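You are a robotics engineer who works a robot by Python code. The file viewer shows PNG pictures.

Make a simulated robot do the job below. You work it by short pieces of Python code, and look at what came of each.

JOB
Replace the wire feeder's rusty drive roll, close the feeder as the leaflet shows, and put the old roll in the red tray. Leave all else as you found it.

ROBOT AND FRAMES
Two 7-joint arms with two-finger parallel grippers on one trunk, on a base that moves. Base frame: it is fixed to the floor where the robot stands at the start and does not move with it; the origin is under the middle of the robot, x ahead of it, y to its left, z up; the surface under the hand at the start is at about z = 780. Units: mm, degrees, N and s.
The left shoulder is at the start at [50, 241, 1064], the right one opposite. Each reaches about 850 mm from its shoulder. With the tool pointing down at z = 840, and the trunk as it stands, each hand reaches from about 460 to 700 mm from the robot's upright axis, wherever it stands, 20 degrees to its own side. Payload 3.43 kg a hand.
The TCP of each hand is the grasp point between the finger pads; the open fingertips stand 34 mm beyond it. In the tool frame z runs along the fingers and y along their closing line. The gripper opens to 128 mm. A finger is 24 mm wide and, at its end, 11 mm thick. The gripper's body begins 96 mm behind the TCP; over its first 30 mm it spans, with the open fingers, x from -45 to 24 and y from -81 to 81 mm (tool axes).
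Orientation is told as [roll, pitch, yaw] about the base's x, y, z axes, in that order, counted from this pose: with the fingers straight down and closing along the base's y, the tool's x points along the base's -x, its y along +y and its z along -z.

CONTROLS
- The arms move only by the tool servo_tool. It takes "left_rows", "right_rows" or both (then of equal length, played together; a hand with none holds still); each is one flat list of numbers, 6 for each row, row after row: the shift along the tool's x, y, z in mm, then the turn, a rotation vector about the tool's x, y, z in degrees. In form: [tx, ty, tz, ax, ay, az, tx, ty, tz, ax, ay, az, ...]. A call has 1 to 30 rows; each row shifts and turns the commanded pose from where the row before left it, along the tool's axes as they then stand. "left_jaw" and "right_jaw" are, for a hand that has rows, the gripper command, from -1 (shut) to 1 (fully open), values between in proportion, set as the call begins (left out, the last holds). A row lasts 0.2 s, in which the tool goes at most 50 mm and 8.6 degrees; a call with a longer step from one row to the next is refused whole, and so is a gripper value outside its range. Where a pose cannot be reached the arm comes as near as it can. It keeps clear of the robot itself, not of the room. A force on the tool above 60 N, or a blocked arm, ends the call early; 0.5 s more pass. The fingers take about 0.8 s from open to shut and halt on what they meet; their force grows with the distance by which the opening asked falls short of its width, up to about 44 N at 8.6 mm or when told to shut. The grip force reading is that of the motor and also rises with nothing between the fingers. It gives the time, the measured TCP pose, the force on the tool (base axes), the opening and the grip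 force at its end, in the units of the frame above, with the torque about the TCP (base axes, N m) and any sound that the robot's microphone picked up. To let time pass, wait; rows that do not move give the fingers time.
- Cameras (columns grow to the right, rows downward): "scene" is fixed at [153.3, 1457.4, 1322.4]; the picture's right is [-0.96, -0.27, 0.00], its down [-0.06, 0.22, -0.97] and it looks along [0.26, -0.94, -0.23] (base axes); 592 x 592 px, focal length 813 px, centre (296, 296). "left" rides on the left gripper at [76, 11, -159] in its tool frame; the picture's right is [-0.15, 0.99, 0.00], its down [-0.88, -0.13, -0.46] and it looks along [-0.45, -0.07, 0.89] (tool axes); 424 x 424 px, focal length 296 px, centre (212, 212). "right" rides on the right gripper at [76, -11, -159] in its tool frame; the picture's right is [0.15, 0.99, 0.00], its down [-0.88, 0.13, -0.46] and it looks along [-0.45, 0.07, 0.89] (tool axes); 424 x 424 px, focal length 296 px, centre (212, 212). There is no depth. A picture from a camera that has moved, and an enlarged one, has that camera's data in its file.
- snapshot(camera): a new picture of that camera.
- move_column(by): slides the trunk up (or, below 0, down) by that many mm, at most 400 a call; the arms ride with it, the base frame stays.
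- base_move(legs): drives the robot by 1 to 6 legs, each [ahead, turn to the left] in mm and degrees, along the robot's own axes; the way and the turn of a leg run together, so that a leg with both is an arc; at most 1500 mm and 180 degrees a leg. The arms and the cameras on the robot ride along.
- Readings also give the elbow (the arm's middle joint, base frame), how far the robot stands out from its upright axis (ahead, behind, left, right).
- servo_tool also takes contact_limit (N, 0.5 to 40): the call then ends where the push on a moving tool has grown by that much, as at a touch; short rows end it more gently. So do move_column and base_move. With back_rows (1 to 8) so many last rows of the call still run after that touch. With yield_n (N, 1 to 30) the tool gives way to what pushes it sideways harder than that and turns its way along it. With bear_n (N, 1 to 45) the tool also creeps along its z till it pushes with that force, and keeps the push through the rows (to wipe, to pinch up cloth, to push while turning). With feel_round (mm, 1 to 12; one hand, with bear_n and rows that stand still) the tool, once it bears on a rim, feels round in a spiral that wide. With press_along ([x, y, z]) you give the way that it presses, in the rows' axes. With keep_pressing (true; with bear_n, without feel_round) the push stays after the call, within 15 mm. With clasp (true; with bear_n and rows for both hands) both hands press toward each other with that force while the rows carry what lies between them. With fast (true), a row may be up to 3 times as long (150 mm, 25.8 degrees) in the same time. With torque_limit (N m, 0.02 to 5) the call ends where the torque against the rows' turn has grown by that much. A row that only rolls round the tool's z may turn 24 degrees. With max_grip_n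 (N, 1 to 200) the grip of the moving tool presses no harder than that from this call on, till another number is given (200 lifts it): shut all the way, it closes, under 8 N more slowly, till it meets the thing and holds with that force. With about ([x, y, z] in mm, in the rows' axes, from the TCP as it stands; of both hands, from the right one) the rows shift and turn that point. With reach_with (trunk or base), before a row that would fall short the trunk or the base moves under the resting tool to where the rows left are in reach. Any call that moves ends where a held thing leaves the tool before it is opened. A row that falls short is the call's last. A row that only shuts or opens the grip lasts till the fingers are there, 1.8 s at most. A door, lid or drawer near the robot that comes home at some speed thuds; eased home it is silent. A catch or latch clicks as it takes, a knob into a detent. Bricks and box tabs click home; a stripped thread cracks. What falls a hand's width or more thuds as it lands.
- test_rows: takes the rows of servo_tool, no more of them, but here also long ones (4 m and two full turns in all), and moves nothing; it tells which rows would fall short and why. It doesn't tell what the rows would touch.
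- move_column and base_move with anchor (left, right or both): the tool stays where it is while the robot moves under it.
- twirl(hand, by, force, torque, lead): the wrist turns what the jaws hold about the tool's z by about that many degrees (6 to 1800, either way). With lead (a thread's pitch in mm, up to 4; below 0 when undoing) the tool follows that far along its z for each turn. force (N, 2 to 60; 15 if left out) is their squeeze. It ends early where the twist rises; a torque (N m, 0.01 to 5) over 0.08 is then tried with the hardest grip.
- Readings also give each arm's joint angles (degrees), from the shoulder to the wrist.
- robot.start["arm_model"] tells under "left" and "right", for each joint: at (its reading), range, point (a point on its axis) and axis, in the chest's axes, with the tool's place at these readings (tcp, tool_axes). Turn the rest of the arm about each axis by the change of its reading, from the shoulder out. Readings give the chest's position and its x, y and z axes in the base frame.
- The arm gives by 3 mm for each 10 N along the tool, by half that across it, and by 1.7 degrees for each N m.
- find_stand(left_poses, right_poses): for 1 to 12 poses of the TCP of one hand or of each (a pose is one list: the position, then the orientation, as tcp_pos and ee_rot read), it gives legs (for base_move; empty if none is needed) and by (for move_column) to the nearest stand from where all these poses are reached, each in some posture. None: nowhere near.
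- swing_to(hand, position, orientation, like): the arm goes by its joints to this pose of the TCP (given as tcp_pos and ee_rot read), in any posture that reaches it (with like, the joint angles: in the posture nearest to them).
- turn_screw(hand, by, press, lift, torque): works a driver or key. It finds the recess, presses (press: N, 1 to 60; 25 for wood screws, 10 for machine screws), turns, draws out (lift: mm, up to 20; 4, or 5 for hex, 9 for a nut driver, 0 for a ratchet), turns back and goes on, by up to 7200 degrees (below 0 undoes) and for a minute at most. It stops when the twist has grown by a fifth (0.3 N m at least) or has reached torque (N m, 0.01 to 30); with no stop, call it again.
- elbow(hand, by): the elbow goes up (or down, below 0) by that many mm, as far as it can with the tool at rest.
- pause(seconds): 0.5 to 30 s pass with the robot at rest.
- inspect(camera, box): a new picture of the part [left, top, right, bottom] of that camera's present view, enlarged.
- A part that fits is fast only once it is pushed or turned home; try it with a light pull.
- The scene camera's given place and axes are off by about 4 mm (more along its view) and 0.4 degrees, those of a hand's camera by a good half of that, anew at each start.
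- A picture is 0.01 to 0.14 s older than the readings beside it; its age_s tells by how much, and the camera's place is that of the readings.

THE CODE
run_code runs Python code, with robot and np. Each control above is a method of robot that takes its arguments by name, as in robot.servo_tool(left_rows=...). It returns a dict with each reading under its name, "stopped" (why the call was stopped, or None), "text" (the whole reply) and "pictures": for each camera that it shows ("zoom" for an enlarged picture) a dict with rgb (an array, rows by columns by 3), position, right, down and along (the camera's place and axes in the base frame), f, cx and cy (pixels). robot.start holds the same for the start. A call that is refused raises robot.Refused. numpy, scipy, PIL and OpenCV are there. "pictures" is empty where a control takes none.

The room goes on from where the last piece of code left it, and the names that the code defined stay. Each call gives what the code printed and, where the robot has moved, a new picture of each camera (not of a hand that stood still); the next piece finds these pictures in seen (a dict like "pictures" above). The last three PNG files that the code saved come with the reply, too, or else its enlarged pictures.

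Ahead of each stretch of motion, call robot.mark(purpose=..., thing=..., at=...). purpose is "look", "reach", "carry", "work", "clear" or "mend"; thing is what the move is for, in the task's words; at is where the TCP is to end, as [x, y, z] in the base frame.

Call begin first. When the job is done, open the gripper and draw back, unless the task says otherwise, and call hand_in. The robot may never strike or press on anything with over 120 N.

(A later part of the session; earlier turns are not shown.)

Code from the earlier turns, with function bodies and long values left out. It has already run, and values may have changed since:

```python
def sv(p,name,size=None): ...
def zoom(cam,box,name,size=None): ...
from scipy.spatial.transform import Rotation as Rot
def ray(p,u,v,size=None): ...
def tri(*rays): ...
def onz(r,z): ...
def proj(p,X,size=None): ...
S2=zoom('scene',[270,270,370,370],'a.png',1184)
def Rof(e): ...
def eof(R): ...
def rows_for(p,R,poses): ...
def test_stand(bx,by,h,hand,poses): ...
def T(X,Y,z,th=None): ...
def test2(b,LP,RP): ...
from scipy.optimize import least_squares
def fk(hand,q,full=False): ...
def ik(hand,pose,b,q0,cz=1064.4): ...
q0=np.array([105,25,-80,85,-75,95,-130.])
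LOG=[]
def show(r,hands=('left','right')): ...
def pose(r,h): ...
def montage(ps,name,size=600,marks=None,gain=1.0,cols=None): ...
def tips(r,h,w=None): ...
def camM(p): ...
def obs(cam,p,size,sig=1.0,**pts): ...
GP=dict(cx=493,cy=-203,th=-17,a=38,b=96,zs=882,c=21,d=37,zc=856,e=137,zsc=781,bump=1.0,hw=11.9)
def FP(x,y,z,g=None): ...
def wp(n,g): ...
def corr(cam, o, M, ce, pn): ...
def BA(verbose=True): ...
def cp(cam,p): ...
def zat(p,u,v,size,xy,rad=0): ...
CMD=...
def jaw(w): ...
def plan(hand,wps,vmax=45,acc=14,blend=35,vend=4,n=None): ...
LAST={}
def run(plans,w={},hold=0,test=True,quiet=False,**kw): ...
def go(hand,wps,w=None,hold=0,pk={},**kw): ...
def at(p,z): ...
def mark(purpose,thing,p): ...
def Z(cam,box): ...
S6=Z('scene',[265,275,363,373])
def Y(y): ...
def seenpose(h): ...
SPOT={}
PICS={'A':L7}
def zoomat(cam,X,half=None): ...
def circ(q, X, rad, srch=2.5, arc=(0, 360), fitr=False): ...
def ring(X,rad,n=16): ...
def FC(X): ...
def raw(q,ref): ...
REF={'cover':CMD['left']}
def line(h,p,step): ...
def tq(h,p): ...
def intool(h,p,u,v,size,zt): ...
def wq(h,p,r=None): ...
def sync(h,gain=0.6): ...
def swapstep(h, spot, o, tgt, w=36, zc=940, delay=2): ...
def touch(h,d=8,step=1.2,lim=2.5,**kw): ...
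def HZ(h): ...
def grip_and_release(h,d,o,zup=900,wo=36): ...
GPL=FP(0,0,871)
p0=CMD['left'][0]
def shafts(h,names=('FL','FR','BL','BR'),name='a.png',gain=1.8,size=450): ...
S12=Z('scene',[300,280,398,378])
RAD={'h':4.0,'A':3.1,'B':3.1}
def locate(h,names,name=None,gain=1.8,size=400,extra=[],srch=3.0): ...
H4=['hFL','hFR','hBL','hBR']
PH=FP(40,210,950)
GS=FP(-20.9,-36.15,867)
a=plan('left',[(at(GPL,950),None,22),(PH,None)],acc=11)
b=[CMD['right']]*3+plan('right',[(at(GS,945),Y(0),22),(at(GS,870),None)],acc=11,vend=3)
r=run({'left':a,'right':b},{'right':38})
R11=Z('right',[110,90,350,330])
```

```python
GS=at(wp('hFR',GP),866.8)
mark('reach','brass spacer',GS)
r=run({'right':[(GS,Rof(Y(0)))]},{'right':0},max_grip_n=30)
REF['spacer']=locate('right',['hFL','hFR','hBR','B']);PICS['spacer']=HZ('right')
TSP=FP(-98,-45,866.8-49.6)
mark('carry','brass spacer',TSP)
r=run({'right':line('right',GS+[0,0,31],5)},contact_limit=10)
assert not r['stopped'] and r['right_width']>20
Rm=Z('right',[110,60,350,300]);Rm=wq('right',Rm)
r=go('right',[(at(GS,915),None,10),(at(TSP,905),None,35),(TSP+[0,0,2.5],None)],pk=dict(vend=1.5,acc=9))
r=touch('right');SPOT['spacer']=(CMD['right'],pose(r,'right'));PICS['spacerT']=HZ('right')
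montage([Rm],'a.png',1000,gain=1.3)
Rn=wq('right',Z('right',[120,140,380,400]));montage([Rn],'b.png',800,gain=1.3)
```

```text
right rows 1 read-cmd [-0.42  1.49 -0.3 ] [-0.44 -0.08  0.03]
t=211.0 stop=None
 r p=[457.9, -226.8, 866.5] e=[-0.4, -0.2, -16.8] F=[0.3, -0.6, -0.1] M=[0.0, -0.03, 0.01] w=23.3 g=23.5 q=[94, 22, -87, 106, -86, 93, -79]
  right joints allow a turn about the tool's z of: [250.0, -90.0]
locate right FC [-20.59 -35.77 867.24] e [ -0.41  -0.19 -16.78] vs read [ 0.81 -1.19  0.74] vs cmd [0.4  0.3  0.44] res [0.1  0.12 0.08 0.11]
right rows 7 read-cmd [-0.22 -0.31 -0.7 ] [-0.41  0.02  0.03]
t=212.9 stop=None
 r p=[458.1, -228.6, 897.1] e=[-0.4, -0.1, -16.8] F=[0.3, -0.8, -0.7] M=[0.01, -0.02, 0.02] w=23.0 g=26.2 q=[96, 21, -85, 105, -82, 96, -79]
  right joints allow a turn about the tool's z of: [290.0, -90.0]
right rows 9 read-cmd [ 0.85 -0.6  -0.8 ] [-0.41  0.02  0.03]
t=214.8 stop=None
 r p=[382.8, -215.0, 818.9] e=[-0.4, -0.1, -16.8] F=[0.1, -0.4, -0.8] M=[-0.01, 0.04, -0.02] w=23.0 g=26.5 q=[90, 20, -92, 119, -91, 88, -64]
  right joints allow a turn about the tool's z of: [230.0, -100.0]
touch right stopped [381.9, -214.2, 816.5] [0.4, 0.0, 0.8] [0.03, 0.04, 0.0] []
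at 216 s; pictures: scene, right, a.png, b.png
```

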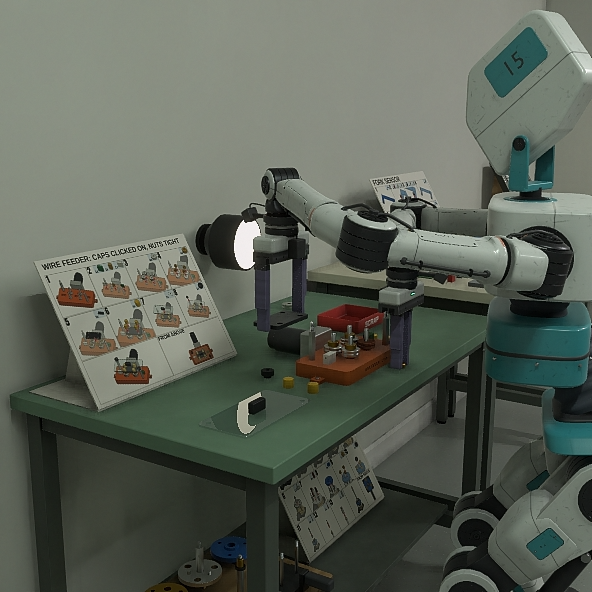

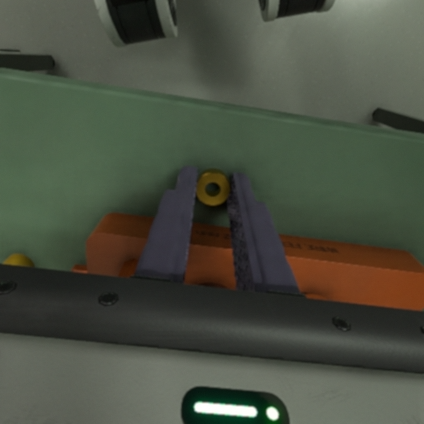

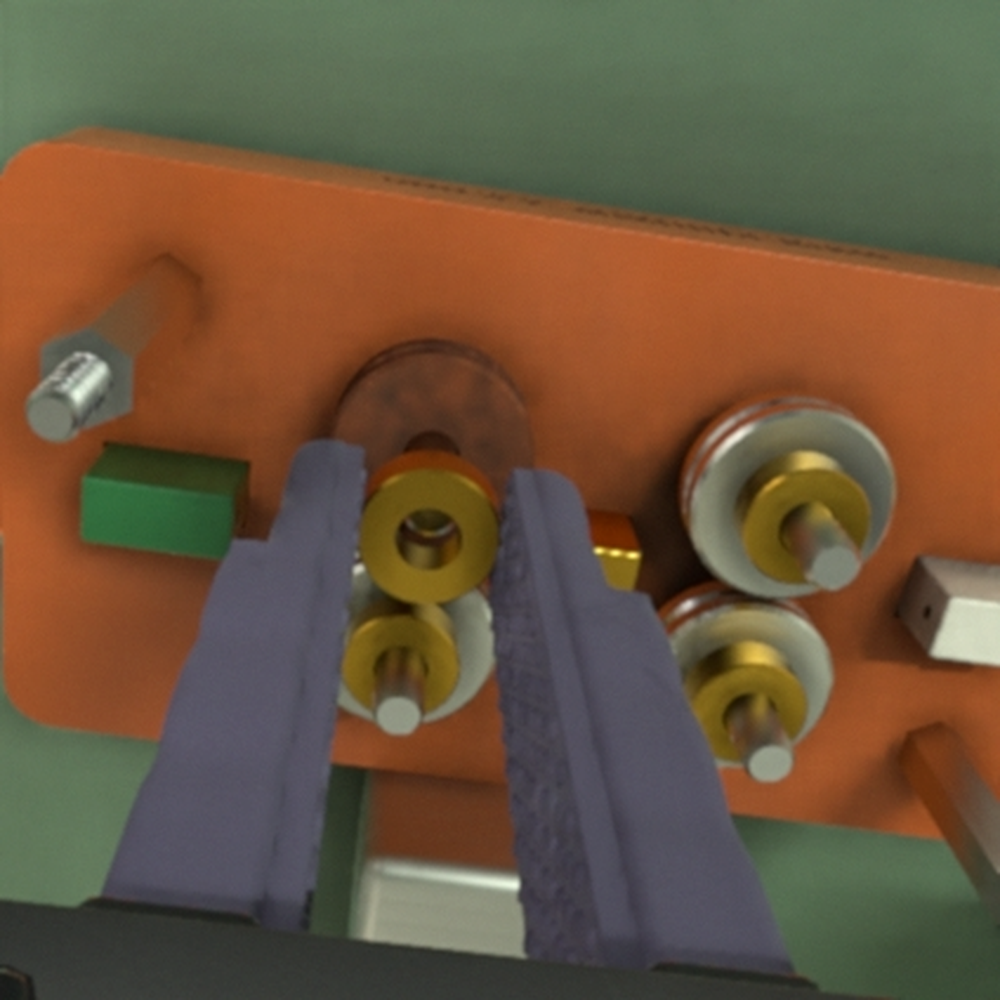

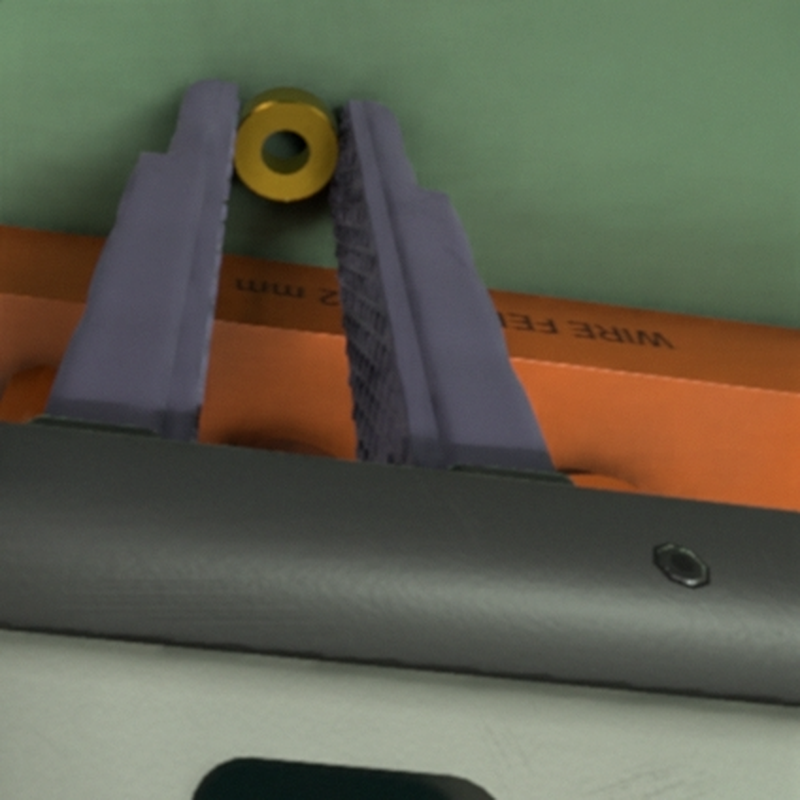

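```python
for uv,z in [((640,553),829),((628,515),811),((248,462),811),((232,502),829)]: print(FC(onz(ray(Rm,*uv,1000),z)))
import re
def locate(h,names,name=None,gain=1.8,size=400,extra=[],srch=3.0):
    P0,R0_=pose(LAST['r'],h);rays=[];qs=[];mk=[]
    for n in names:
        X0=wp(n,GP);q=wq(h,zoomat(h,X0));X,rad,e=circ(q,X0,RAD[n[0]],srch=srch)
        o=R0_.T@(q['position']-P0);d=R0_.T@(X-q['position']);rays.append((X0,o,d/np.linalg.norm(d)));qs.append(q);mk.append(ring(X,rad,8))
    rays+=extra;rc=Rot.from_matrix(CMD[h][1]@R0_.T).as_rotvec(degrees=True)
    def f(x):
        R=Rot.from_rotvec(x[3:],degrees=True).as_matrix()@R0_;P=P0+x[:3]
        return np.r_[np.concatenate([np.cross(R.T@(X-P)-o,d) for X,o,d in rays])/0.12,(x[:3]-[0,0,.8])/1.2,x[3:]/0.2,(x[3:]-rc)/0.1]
    s=least_squares(f,np.zeros(6),loss='soft_l1',f_scale=2);x=s.x
    P=P0+x[:3];R=Rot.from_rotvec(x[3:],degrees=True).as_matrix()@R0_
    LAST['res']=np.linalg.norm(s.fun[:3*len(rays)].reshape(-1,3),axis=1)*.12
    print('locate',h,'FC',FC(P),'e',eof(R),'vs read',x[:3],'vs cmd',P-CMD[h][0],'res',LAST['res'])
    if name: montage(qs,name,size,mk,gain)
    return P,R
GR=FP(-24,-36.15,853)
mark('reach','rusty drive roll',GR)
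p0=CMD['right'][0]
pl=[CMD['right']]*3+plan('right',[(at(p0,915),None,30),(at(GR,915),None,18),(at(GR,873),None)],acc=11,vend=4)
r=run({'right':pl},{'right':52})
CMD['right']=locate('right',['hFL','hFR','hBR','B'])
assert LAST['res'].max()<.4
r=go('right',[(GR,None)],pk=dict(acc=6,vend=3))
S13=Z('scene',[300,280,398,378]);montage([S13,Z('right',[110,90,350,330])],'a.png',800,gain=1.5)
```

```text
[ -7.24   8.07 829.  ]
[ -8.22   7.93 811.  ]
[ -8.21 -73.43 811.  ]
[ -6.14 -73.98 829.  ]
right rows 12 read-cmd [ 0.06 -0.04 -0.4 ] [-0.34 -0.1   0.13]
t=219.5 stop=None
 r p=[455.4, -227.4, 872.6] e=[-0.3, -0.2, -16.7] F=[0.2, -0.1, 1.1] M=[0.02, 0.01, 0.0] w=52.1 g=0.0 q=[94, 22, -86, 106, -85, 94, -78]
  right joints allow a turn about the tool's z of: [250.0, -90.0]
locate right FC [-23.54 -36.42 873.15] e [ -0.1   -0.06 -16.78] vs read [ 0.31 -0.35  0.55] vs cmd [ 0.36 -0.39  0.15] res [0.11 0.09 0.13 0.12]
right rows 4 read-cmd [ 0.66  0.76 -1.6 ] [-0.23 -0.08  0.08]
t=220.7 stop=None
 r p=[456.0, -226.6, 851.4] e=[-0.3, -0.2, -16.7] F=[-0.3, 1.0, -0.6] M=[0.04, 0.03, 0.0] w=52.1 g=0.1 q=[92, 22, -88, 107, -88, 93, -78]
  right joints allow a turn about the tool's z of: [250.0, -90.0]
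at 221 s; pictures: scene, right, a.png
```

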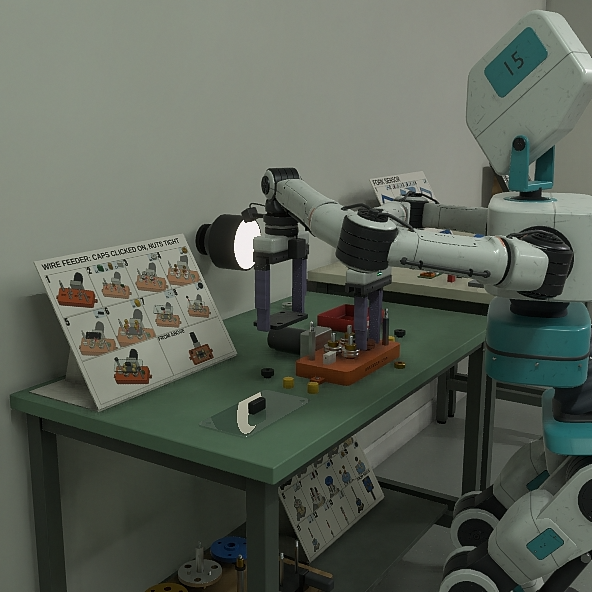

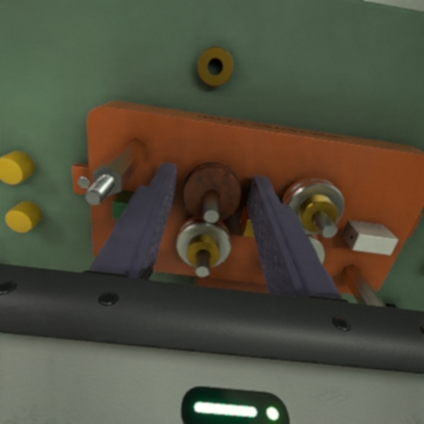

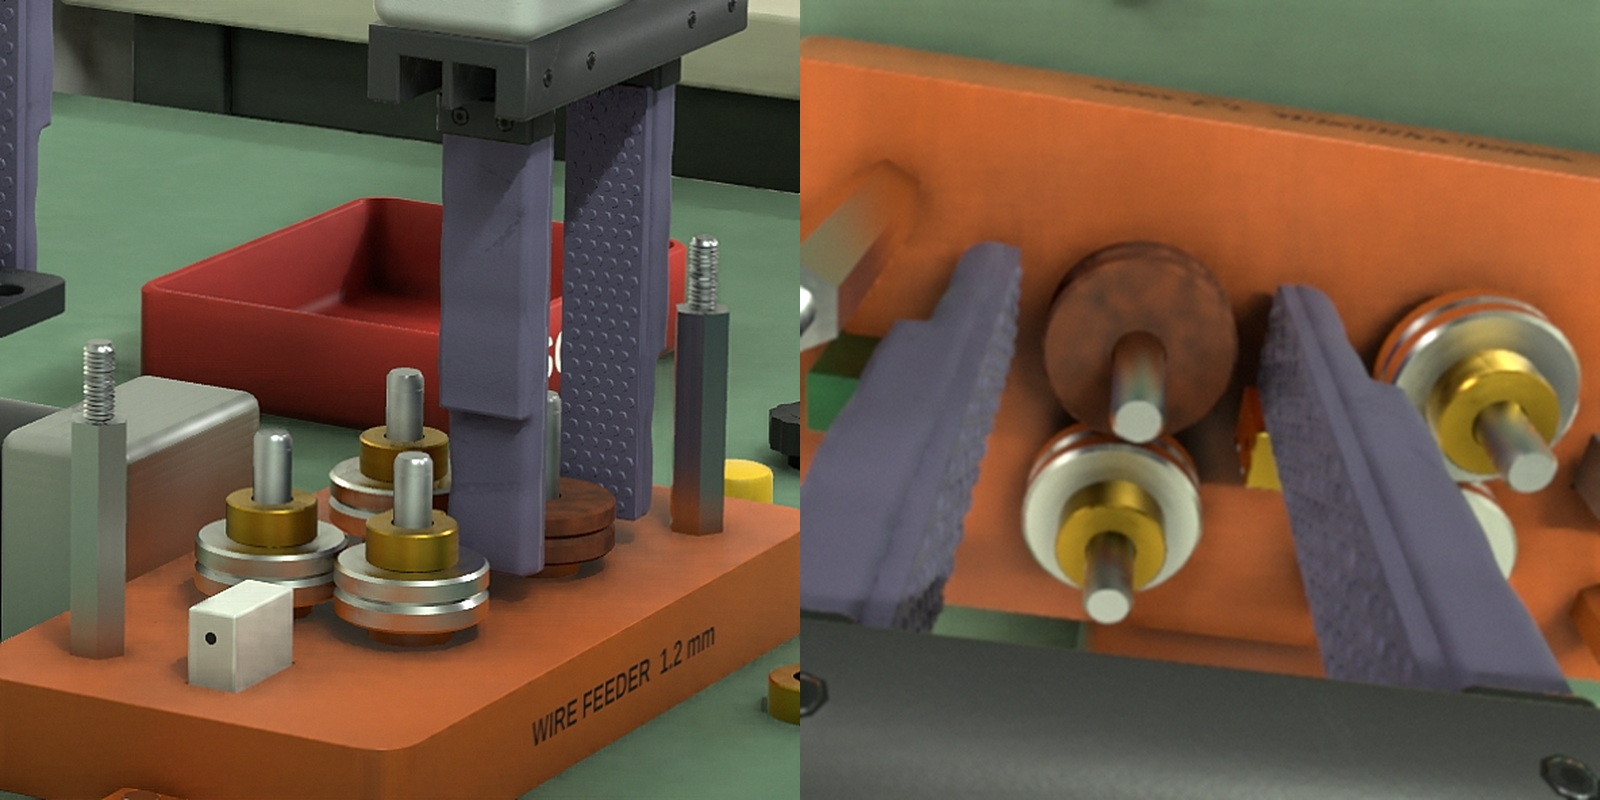

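```python
r=run({'right':[CMD['right']]},{'right':0},max_grip_n=200)
TR=FP(157,-295,853-817+784)
mark('carry','rusty drive roll',TR)
r=run({'right':line('right',GR+[0,0,45],5)},contact_limit=15)
assert not r['stopped'] and r['right_width']>35
r=go('right',[(at(GR,955),None,22),(at(TR,935),None,50),(TR+[0,0,5],None)],pk=dict(vend=2,acc=11))
r=touch('right',12,1.5)
s=cp('scene',S2);NR=onz(ray(s,229,397,1184),795.4);print(NR,FC(NR))
montage([Z('right',[62,60,362,360]),zoomat('scene',at(TR,800))],'a.png',700,gain=1.4)
```

```text
right rows 1 read-cmd [ 0.86  0.66 -1.8 ] [-0.23 -0.08  0.08]
t=221.7 stop=None
 r p=[456.2, -226.7, 851.2] e=[-0.3, -0.2, -16.7] F=[-0.4, 0.6, 0.4] M=[0.0, 0.03, -0.02] w=39.0 g=43.2 q=[92, 22, -88, 107, -88, 93, -78]
  right joints allow a turn about the tool's z of: [250.0, -90.0]
right rows 9 read-cmd [-1.94  1.76  0.  ] [-0.23 -0.08  0.08]
t=223.9 stop=None
 r p=[453.4, -225.6, 898.0] e=[-0.3, -0.2, -16.7] F=[0.4, 0.1, -1.2] M=[0.0, 0.01, 0.0] w=39.0 g=44.1 q=[96, 21, -84, 106, -82, 97, -78]
  right joints allow a turn about the tool's z of: [290.0, -90.0]
right rows 15 read-cmd [ 0.16  2.23 -0.7 ] [-0.23 -0.08  0.08]
t=227.3 stop=None
 r p=[553.8, -525.3, 824.3] e=[-0.3, -0.2, -16.7] F=[-0.3, 0.5, -1.7] M=[0.01, -0.03, -0.02] w=39.0 g=44.0 q=[90, 58, -90, 93, -91, 90, -128]
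  right joints allow a turn about the tool's z of: [300.0, -40.0]
touch right stopped [552.7, -525.7, 820.3] [-0.7, 0.9, 0.5] [-0.04, 0.02, 0.0] []
[ 755.23 -658.07  795.4 ] [ 387.75 -361.57  795.4 ]
at 229 s; pictures: scene, right, a.png
```

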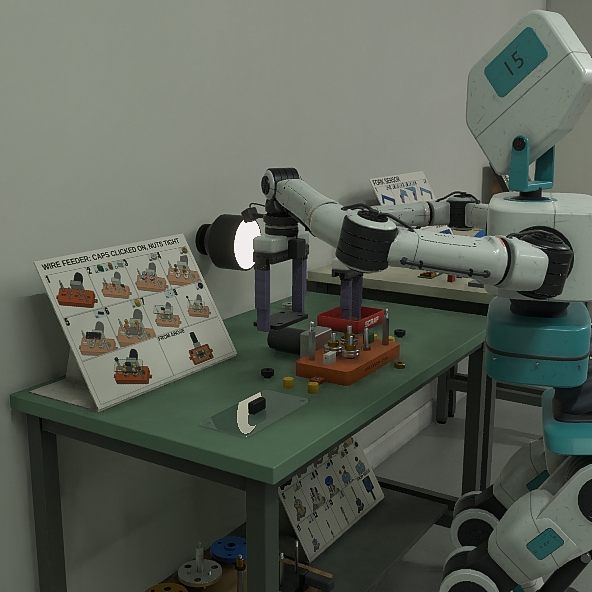

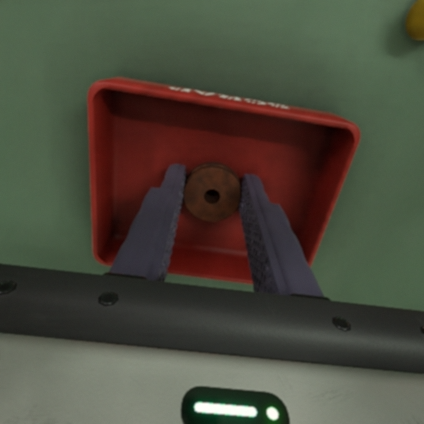

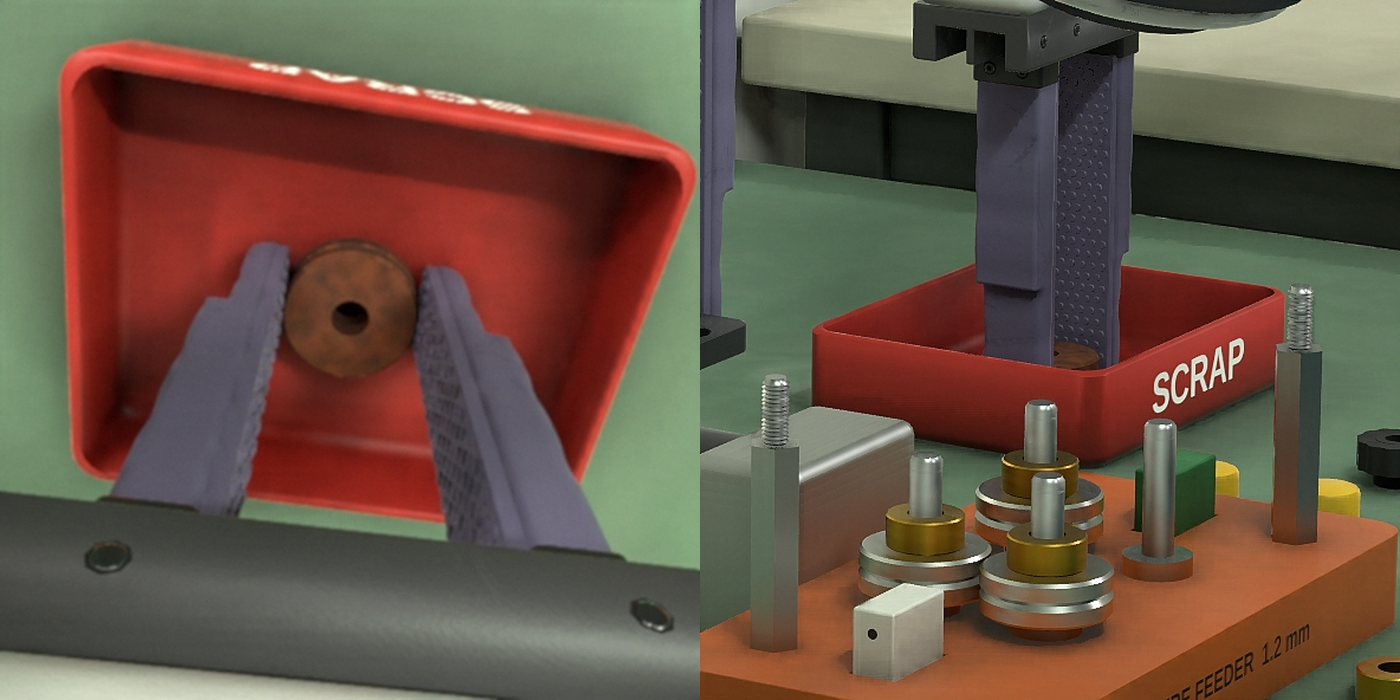

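```python
def rollpose(c,zb,tilt,yaw,f=-4,low=1.5):
    R=Rof([0,-tilt,yaw]);fw=np.array([np.cos(np.radians(yaw)),np.sin(np.radians(yaw)),0])
    Tp=at(c,zb+low+12*np.sin(np.radians(tilt)))-f*fw
    return Tp-34*R[:,2],R
for tilt in (16,19,22,25):
  for yaw in (-20,-28):
    g,R=rollpose(NR,781.4,tilt,yaw);g2,R2=rollpose(wp('hFR',GP),817,tilt,-6)
    ps_=[(at(CMD['right'][0],890),CMD['right'][1]),(g+[-25,10,50],R),(g,R),(g+[-20,8,70],R),(at(g2,950),R2),(g2,R2)]
    print(tilt,yaw,robot.test_rows(right_rows=rows_for(*CMD['right'],ps_))['text'][:150],np.round(ik('right',list(g)+[0,-tilt,yaw],(65,-185,0),q0)[0]))
```

```text
16 -20 every row is in reach [  88.   27.  -92.   15.  -90.   72. -172.]
16 -28 every row is in reach [  89.   24.  -94.   10.  -90.   72. -165.]
19 -20 every row is in reach [  89.   36.  -94.   32.  -92.   69. -162.]
19 -28 every row is in reach [  89.   34.  -95.   31.  -94.   69. -153.]
22 -20 every row is in reach [  89.   40.  -94.   42.  -96.   66. -157.]
22 -28 every row is in reach [  89.   39.  -96.   41.  -98.   67. -147.]
25 -20 every row is in reach [  89.   44.  -94.   49.  -99.   63. -152.]
25 -28 every row is in reach [  89.   42.  -96.   48. -101.   64. -142.]
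at 229 s; pictures: scene
```

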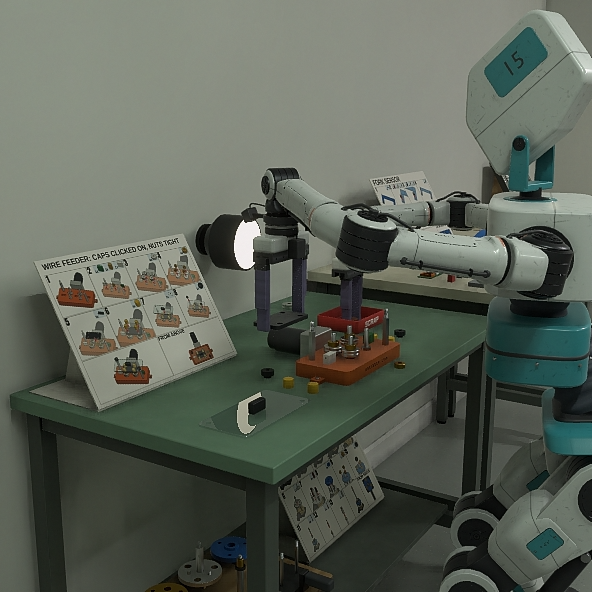

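```python
TILT=20
g,R=rollpose(NR,781.4,TILT,-26)
mark('reach','new drive roll',g)
p0=CMD['right'][0]
pl=[CMD['right']]*3+plan('right',[(at(p0,895),None,30),(g+[-35,15,70],R,30),(g+[-6,3,28],R)],acc=12,vend=4)
r=run({'right':pl},{'right':62})
q=wq('right',Z('right',[155,120,270,235]));X,rad,e=circ(q,NR,5.5,srch=8,fitr=True);print(X,rad,e)
S14=zoomat('scene',NR);s=cp('scene',S14)
montage([q,s],'a.png',900,[ring(X,rad,8)+ring(X,19),tips(r,'right')],1.4)
```

```text
right rows 14 read-cmd [-0.37  0.53  0.95] [ 0.08 -0.04  0.03]
t=232.9 stop=None
 r p=[742.0, -651.2, 847.9] e=[0.1, -20.0, -26.0] F=[-0.4, 0.4, 0.6] M=[-0.01, 0.02, 0.0] w=61.9 g=0.1 q=[89, 39, -86, 41, -102, 74, -151]
  right joints allow a turn about the tool's z of: [320.0, -20.0]
[ 763.11 -662.22  795.4 ] 5.38 0.261
at 233 s; pictures: scene, right, a.png
```

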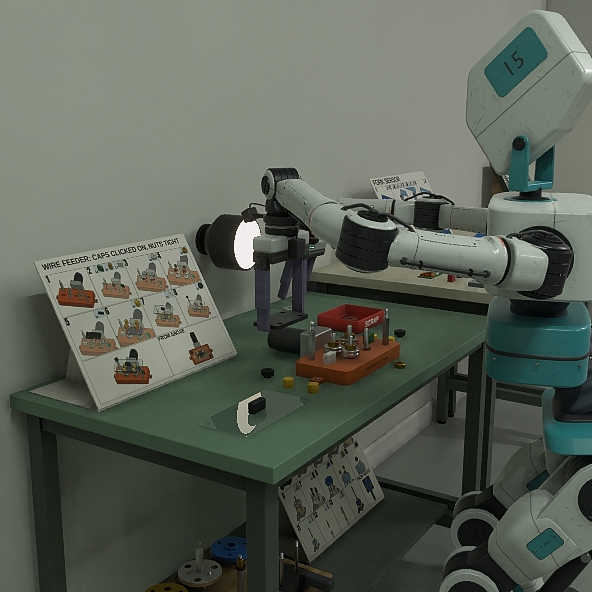

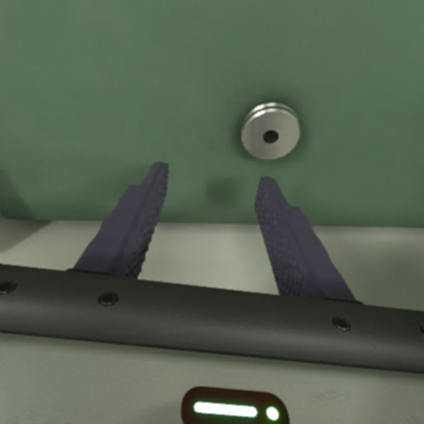

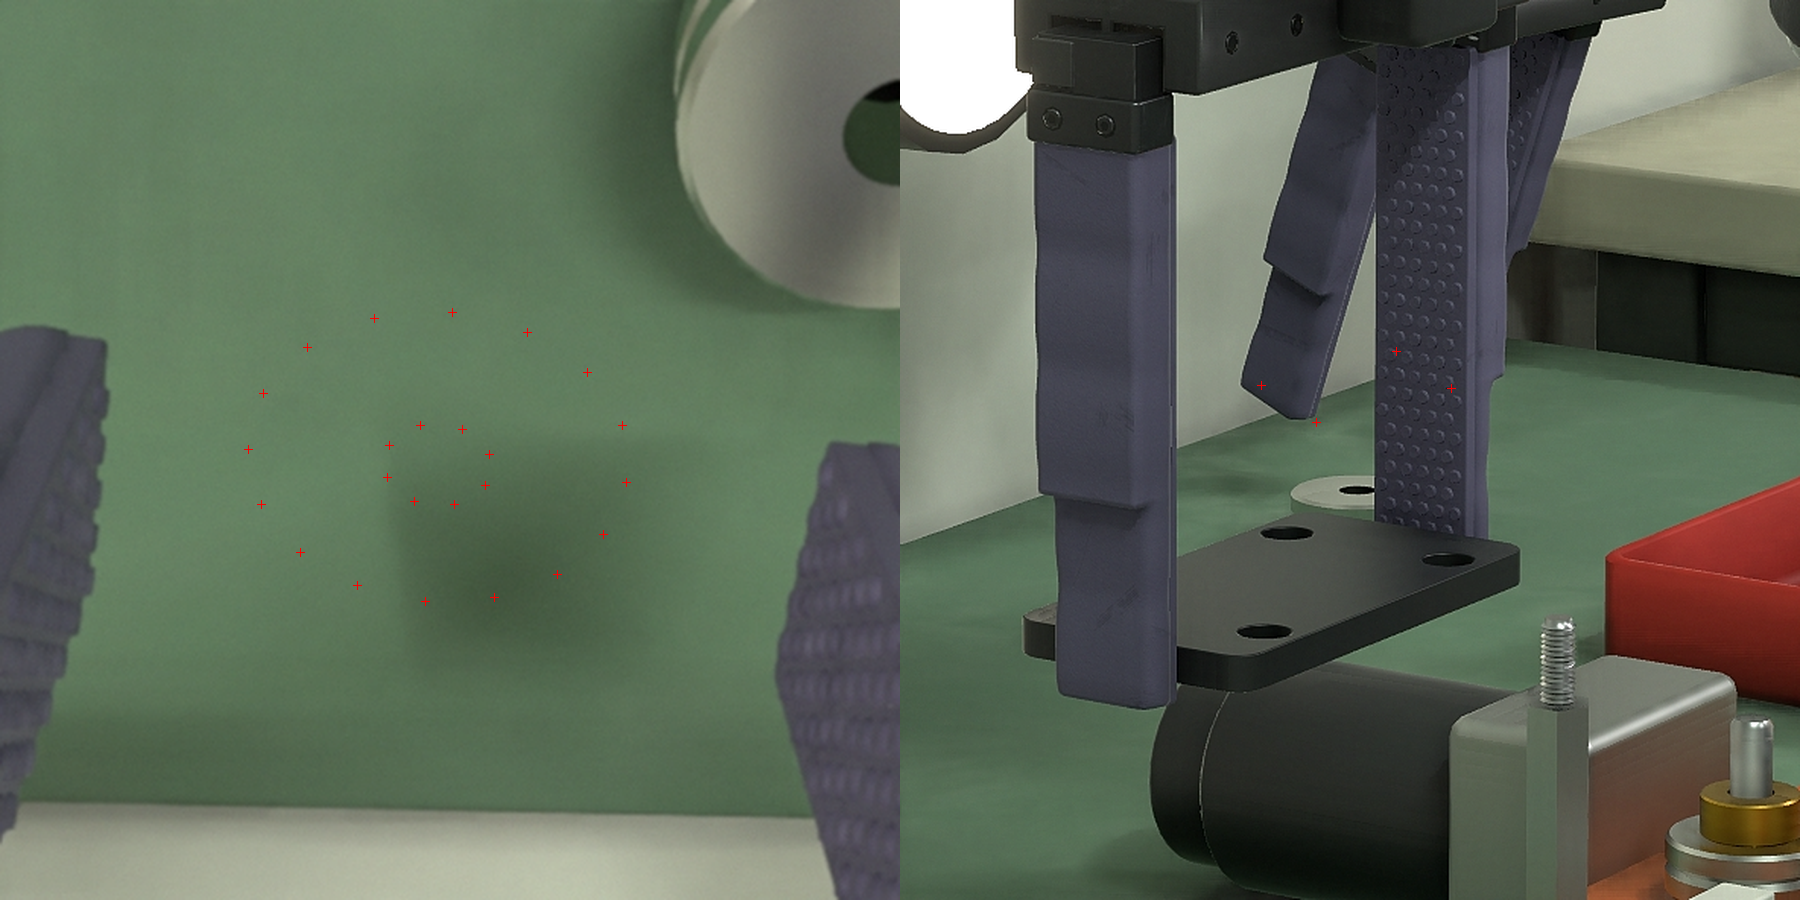

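```python
q=wq('right',Z('right',[235,95,306,166]));s=cp('scene',S2)
X,e=tri(ray(wq('right',seen['right']),271,136),ray(s,229,397,1184));print(X,e)
X1,rad,e=circ(q,X,5.5,srch=3,fitr=True);print(X1,rad,e)
X2,rad2,e=circ(q,X1,19.2,srch=1,fitr=True);print(X2,rad2,e)
uv=proj(q,X1);print(tri(ray(q,*uv),ray(s,229,397,1184)),onz(ray(q,*uv),795.4))
montage([q],'a.png',900,[ring(X1,rad,8)+ring(X2,rad2)],1.4)
print(S2['f'],S2['cx'],S2['cy'],proj(cp('scene',S6),NR,1184),proj(cp('scene',S14),NR,900))
```

```text
[ 737.28 -610.07  804.78] [5.0, 5.0]
[ 734.36 -610.84  804.78] 5.58 0.205
[ 733.42 -610.42  804.78] 19.11 0.264
(array([ 738.53, -610.53,  805.27]), [3.74, 3.74]) [ 740.71 -611.13  795.4 ]
4814.5 153.9 153.9 [294.19 344.82] [450.34 450.37]
at 233 s; pictures: a.png
```

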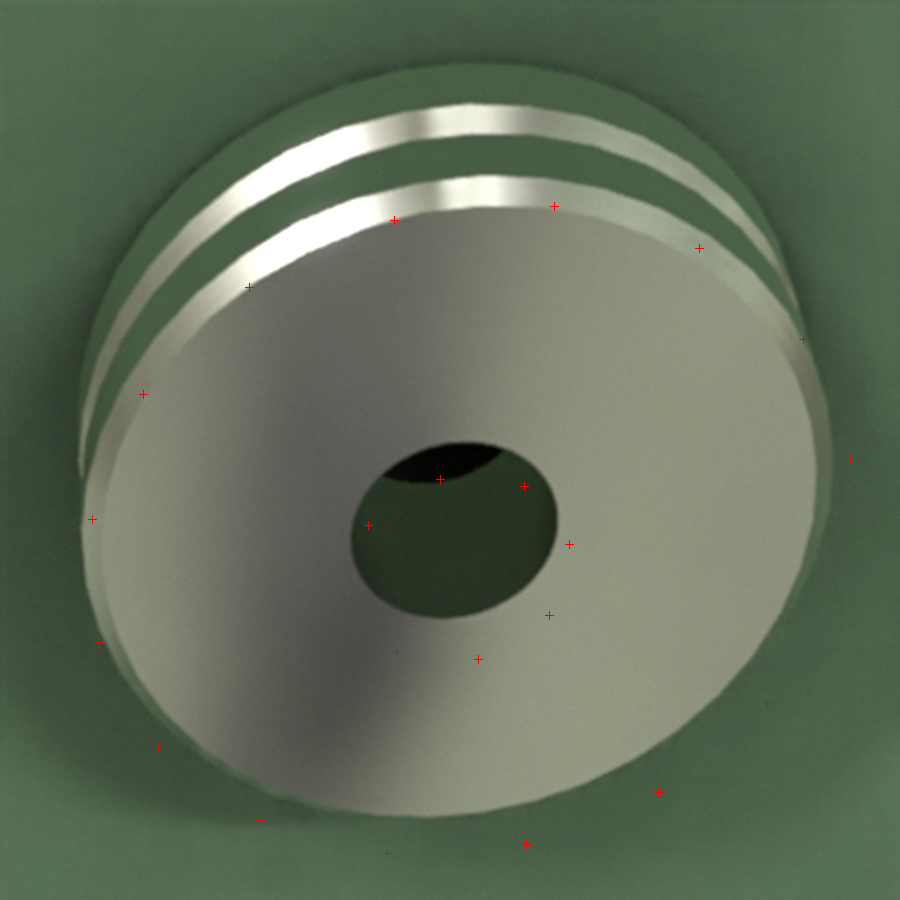

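```python
s14=cp('scene',S14)
X,e=tri(ray(q,454.5,530.5,900),ray(s14,457,490.5,900));print(X,e)
for z in (793,795,797):
    X0=onz(ray(q,454.5,531,900),z);X1,rad,e=circ(q,X0,5.6,srch=.6,fitr=True);X2,rad2,e2=circ(q,X1,19.0,srch=.5,fitr=True);print(z,X1,rad,e,X2,rad2,e2)
montage([Z('scene',[190,270,430,510])],'a.png',1184,gain=1.5)
```

```text
[ 739.29 -610.94  794.65] [0.56, 0.56]
793 [ 739.81 -611.07  793.  ] 5.52 0.016 [ 739.84 -611.06  793.  ] 19.05 0.024
795 [ 738.48 -611.01  795.  ] 5.46 0.016 [ 738.52 -611.    795.  ] 18.83 0.029
797 [ 737.16 -610.95  797.  ] 5.4 0.018 [ 736.51 -611.26  797.  ] 19.19 0.107
at 233 s; pictures: a.png
```

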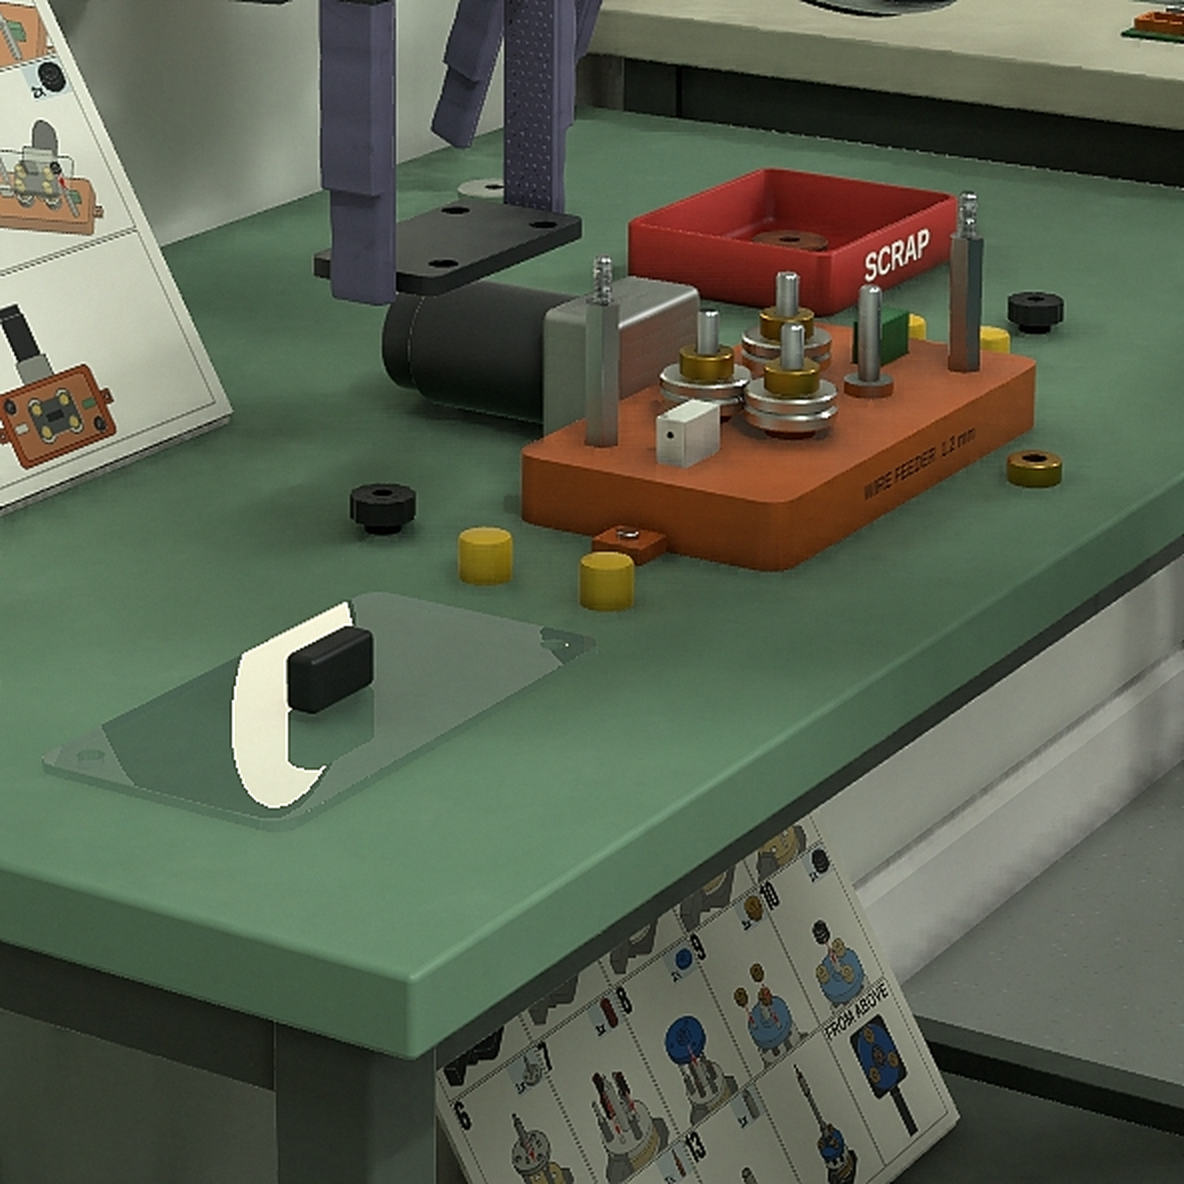

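```python
NR=np.array([738.8,-611.0,794.5]);TILT=15
CMD['right']=(pose(r,'right')[0],CMD['right'][1])
g,R=rollpose(NR,780.5,TILT,-24,f=-4,low=1.8)
mark('reach','new drive roll',g)
r=go('right',[(g+[0,0,28],R,12),(g,R)],pk=dict(acc=7,vend=2))
q=wq('right',Z('right',[165,135,265,235]));X0=onz(ray(q,*proj(q,NR)),794.5)
X1,rad,e=circ(q,X0,5.5,srch=3,fitr=True);X2,rad2,e2=circ(q,X1,18.9,srch=.5,fitr=True);print(X1,rad,e,X2,rad2,e2,q['R'].T@(X1-q['P']))
montage([q,zoomat('scene',NR)],'a.png',800,[ring(X1,rad,8)+ring(X2,rad2),None],1.4)
```

```text
right rows 7 read-cmd [ 0.08 -0.45  0.45] [-0.03 -0.31 -0.17]
t=234.6 stop=None
 r p=[734.5, -609.5, 818.7] e=[0.1, -15.3, -24.2] F=[0.1, -0.2, 0.4] M=[-0.02, 0.03, -0.02] w=62.0 g=0.0 q=[87, 36, -86, 41, -100, 76, -150]
  right joints allow a turn about the tool's z of: [320.0, -20.0]
[ 740.84 -613.94  794.5 ] 5.44 0.173 [ 740.99 -614.25  794.5 ] 18.84 0.224 [-0.95 -1.5  25.35]
at 235 s; pictures: scene, right, a.png
```

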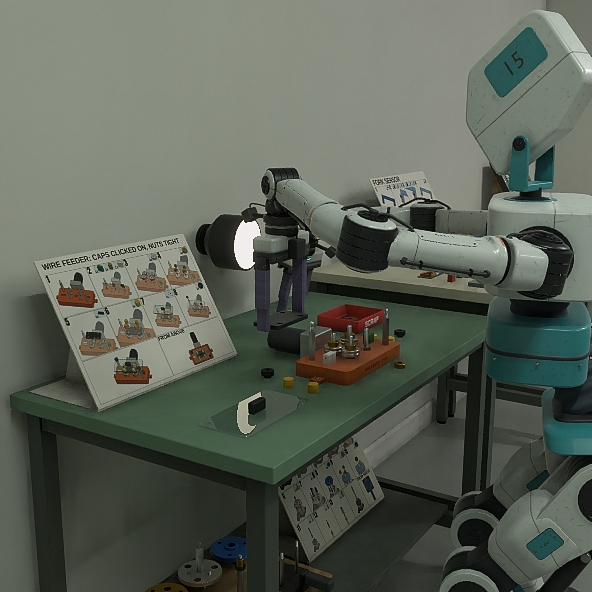

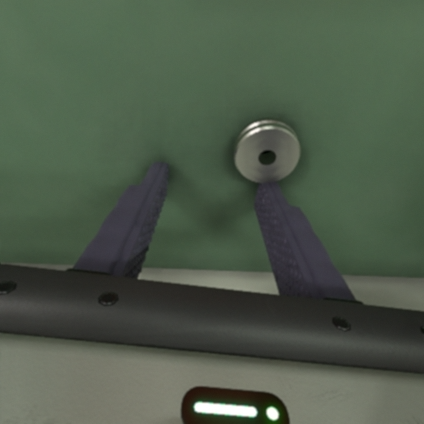

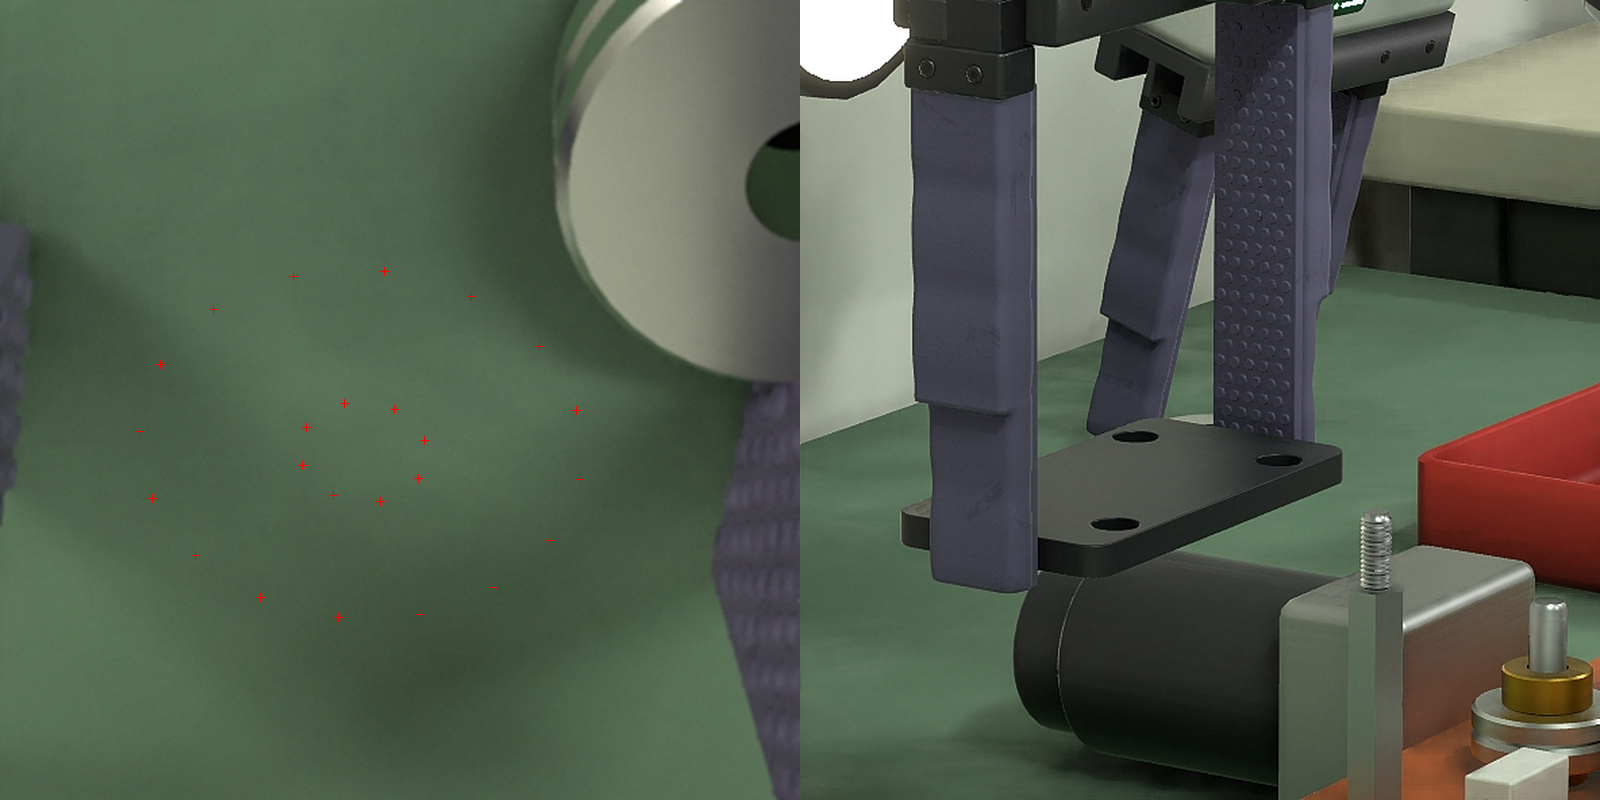

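```python
import time
def findroll(u,v,z=794.5):
    s=wq('right',robot.snapshot(camera='right')['pictures']['right']);X0=onz(ray(s,u,v),z)
    q=wq('right',Z('right',[u-50,v-50,u+50,v+50]));X1,rad,e=circ(q,X0,5.5,srch=3,fitr=True);X2,rad2,e2=circ(q,X1,18.9,srch=.5,fitr=True)
    print(X1,rad,e,X2,rad2,e2,'tool',q['R'].T@(X1-q['P']));return X1,q
X1,q=findroll(267,157)
time.sleep(1.5)
X1,q=findroll(267,157)
montage([q],'a.png',900,[ring(X1,5.5,8)+ring(X1,18.9)+tips(r,'right')],1.4)
for x in LOG[-4:]: print(x['time'],x['chest position'],x['trunk travel left (down, up)'],x['left_tcp_pos'])
print(r['text'])
```

```text
[ 724.18 -572.54  794.5 ] 5.54 0.023 [ 724.22 -572.56  794.5 ] 19.09 0.029 tool [30.08 29.45 16.91]
[ 724.18 -572.54  794.5 ] 5.54 0.023 [ 724.22 -572.56  794.5 ] 19.09 0.029 tool [30.08 29.45 16.91]
227.3 [64.4, -184.3, 1064.2] [-236.0, 165.0] [587.6, -10.7, 947.2]
229.2 [64.3, -184.2, 1064.2] [-237.0, 165.0] [587.5, -10.5, 947.3]
232.9 [64.4, -184.2, 1064.2] [-237.0, 165.0] [587.6, -10.5, 947.3]
234.6 [64.3, -184.1, 1064.2] [-237.0, 165.0] [587.5, -10.5, 947.3]
time: 234.6
left_tcp_pos: [587.5, -10.5, 947.3]
left_ee_rot: [0.1, 0.3, 163.1]
left_ft_force: [0.3, -0.3, -2.4]
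left_torque: [0.03, -0.02, -0.01]
left_width: 111.5
left_finger_force: 44.2
left_joint angles: [100.7, 31.9, -84.5, 81.1, -82.7, 102.0, 33.6]
left_elbow: [387.1, 200.7, 1118.8]
right_tcp_pos: [734.5, -609.5, 818.7]
right_ee_rot: [0.1, -15.3, -24.2]
right_ft_force: [0.1, -0.2, 0.4]
right_torque: [-0.02, 0.03, -0.02]
right_width: 62.0
right_finger_force: 0.0
right_joint angles: [86.7, 35.9, -86.4, 41.3, -100.5, 75.7, -149.6]
right_elbow: [378.0, -590.9, 1052.4]
right joints allow a turn about the tool's z of: [320.0, -20.0]
trunk travel left (down, up): [-237.0, 165.0]
robot x, y, heading: [66.4, -185.3, 0.0]
stands out: [705.0, 280.0, 454.0, 483.0]
chest position: [64.3, -184.1, 1064.2]
chest axes: [[1.0, -0.0007, 0.0], [0.0007, 1.0, -0.0001], [0.0, 0.0001, 1.0]]
at 235 s; pictures: a.png
```

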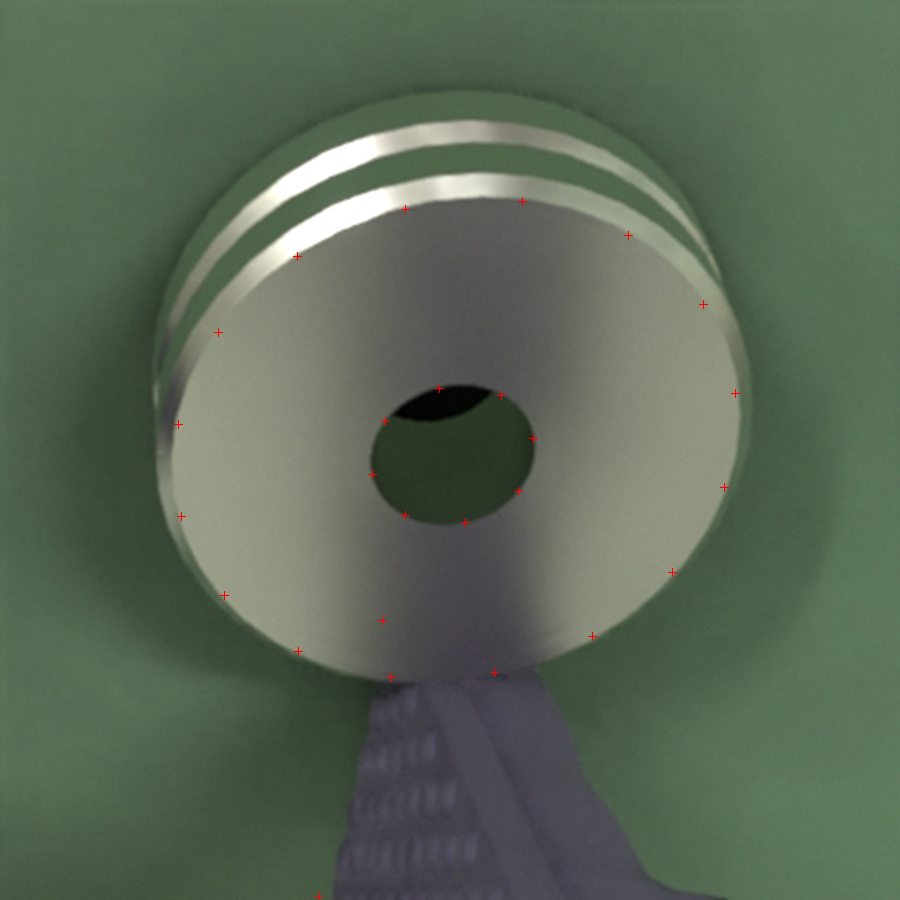

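```python
r=robot.pause(seconds=1.0);LAST['r']=r;show(r,['right'])
X1,q=findroll(267,157)
montage([robot.snapshot(camera='right')['pictures']['right']],'a.png',600)
```

```text
t=235.7 stop=None
 r p=[734.4, -609.7, 818.4] e=[0.1, -15.3, -24.1] F=[0.4, 0.0, 0.2] M=[-0.02, -0.01, 0.0] w=62.1 g=0.0 q=[87, 36, -86, 41, -101, 76, -150]
[ 723.92 -572.6   794.5 ] 5.53 0.024 [ 723.97 -572.62  794.5 ] 19.09 0.028 tool [30.15 29.56 16.58]
at 236 s; pictures: scene, a.png
```

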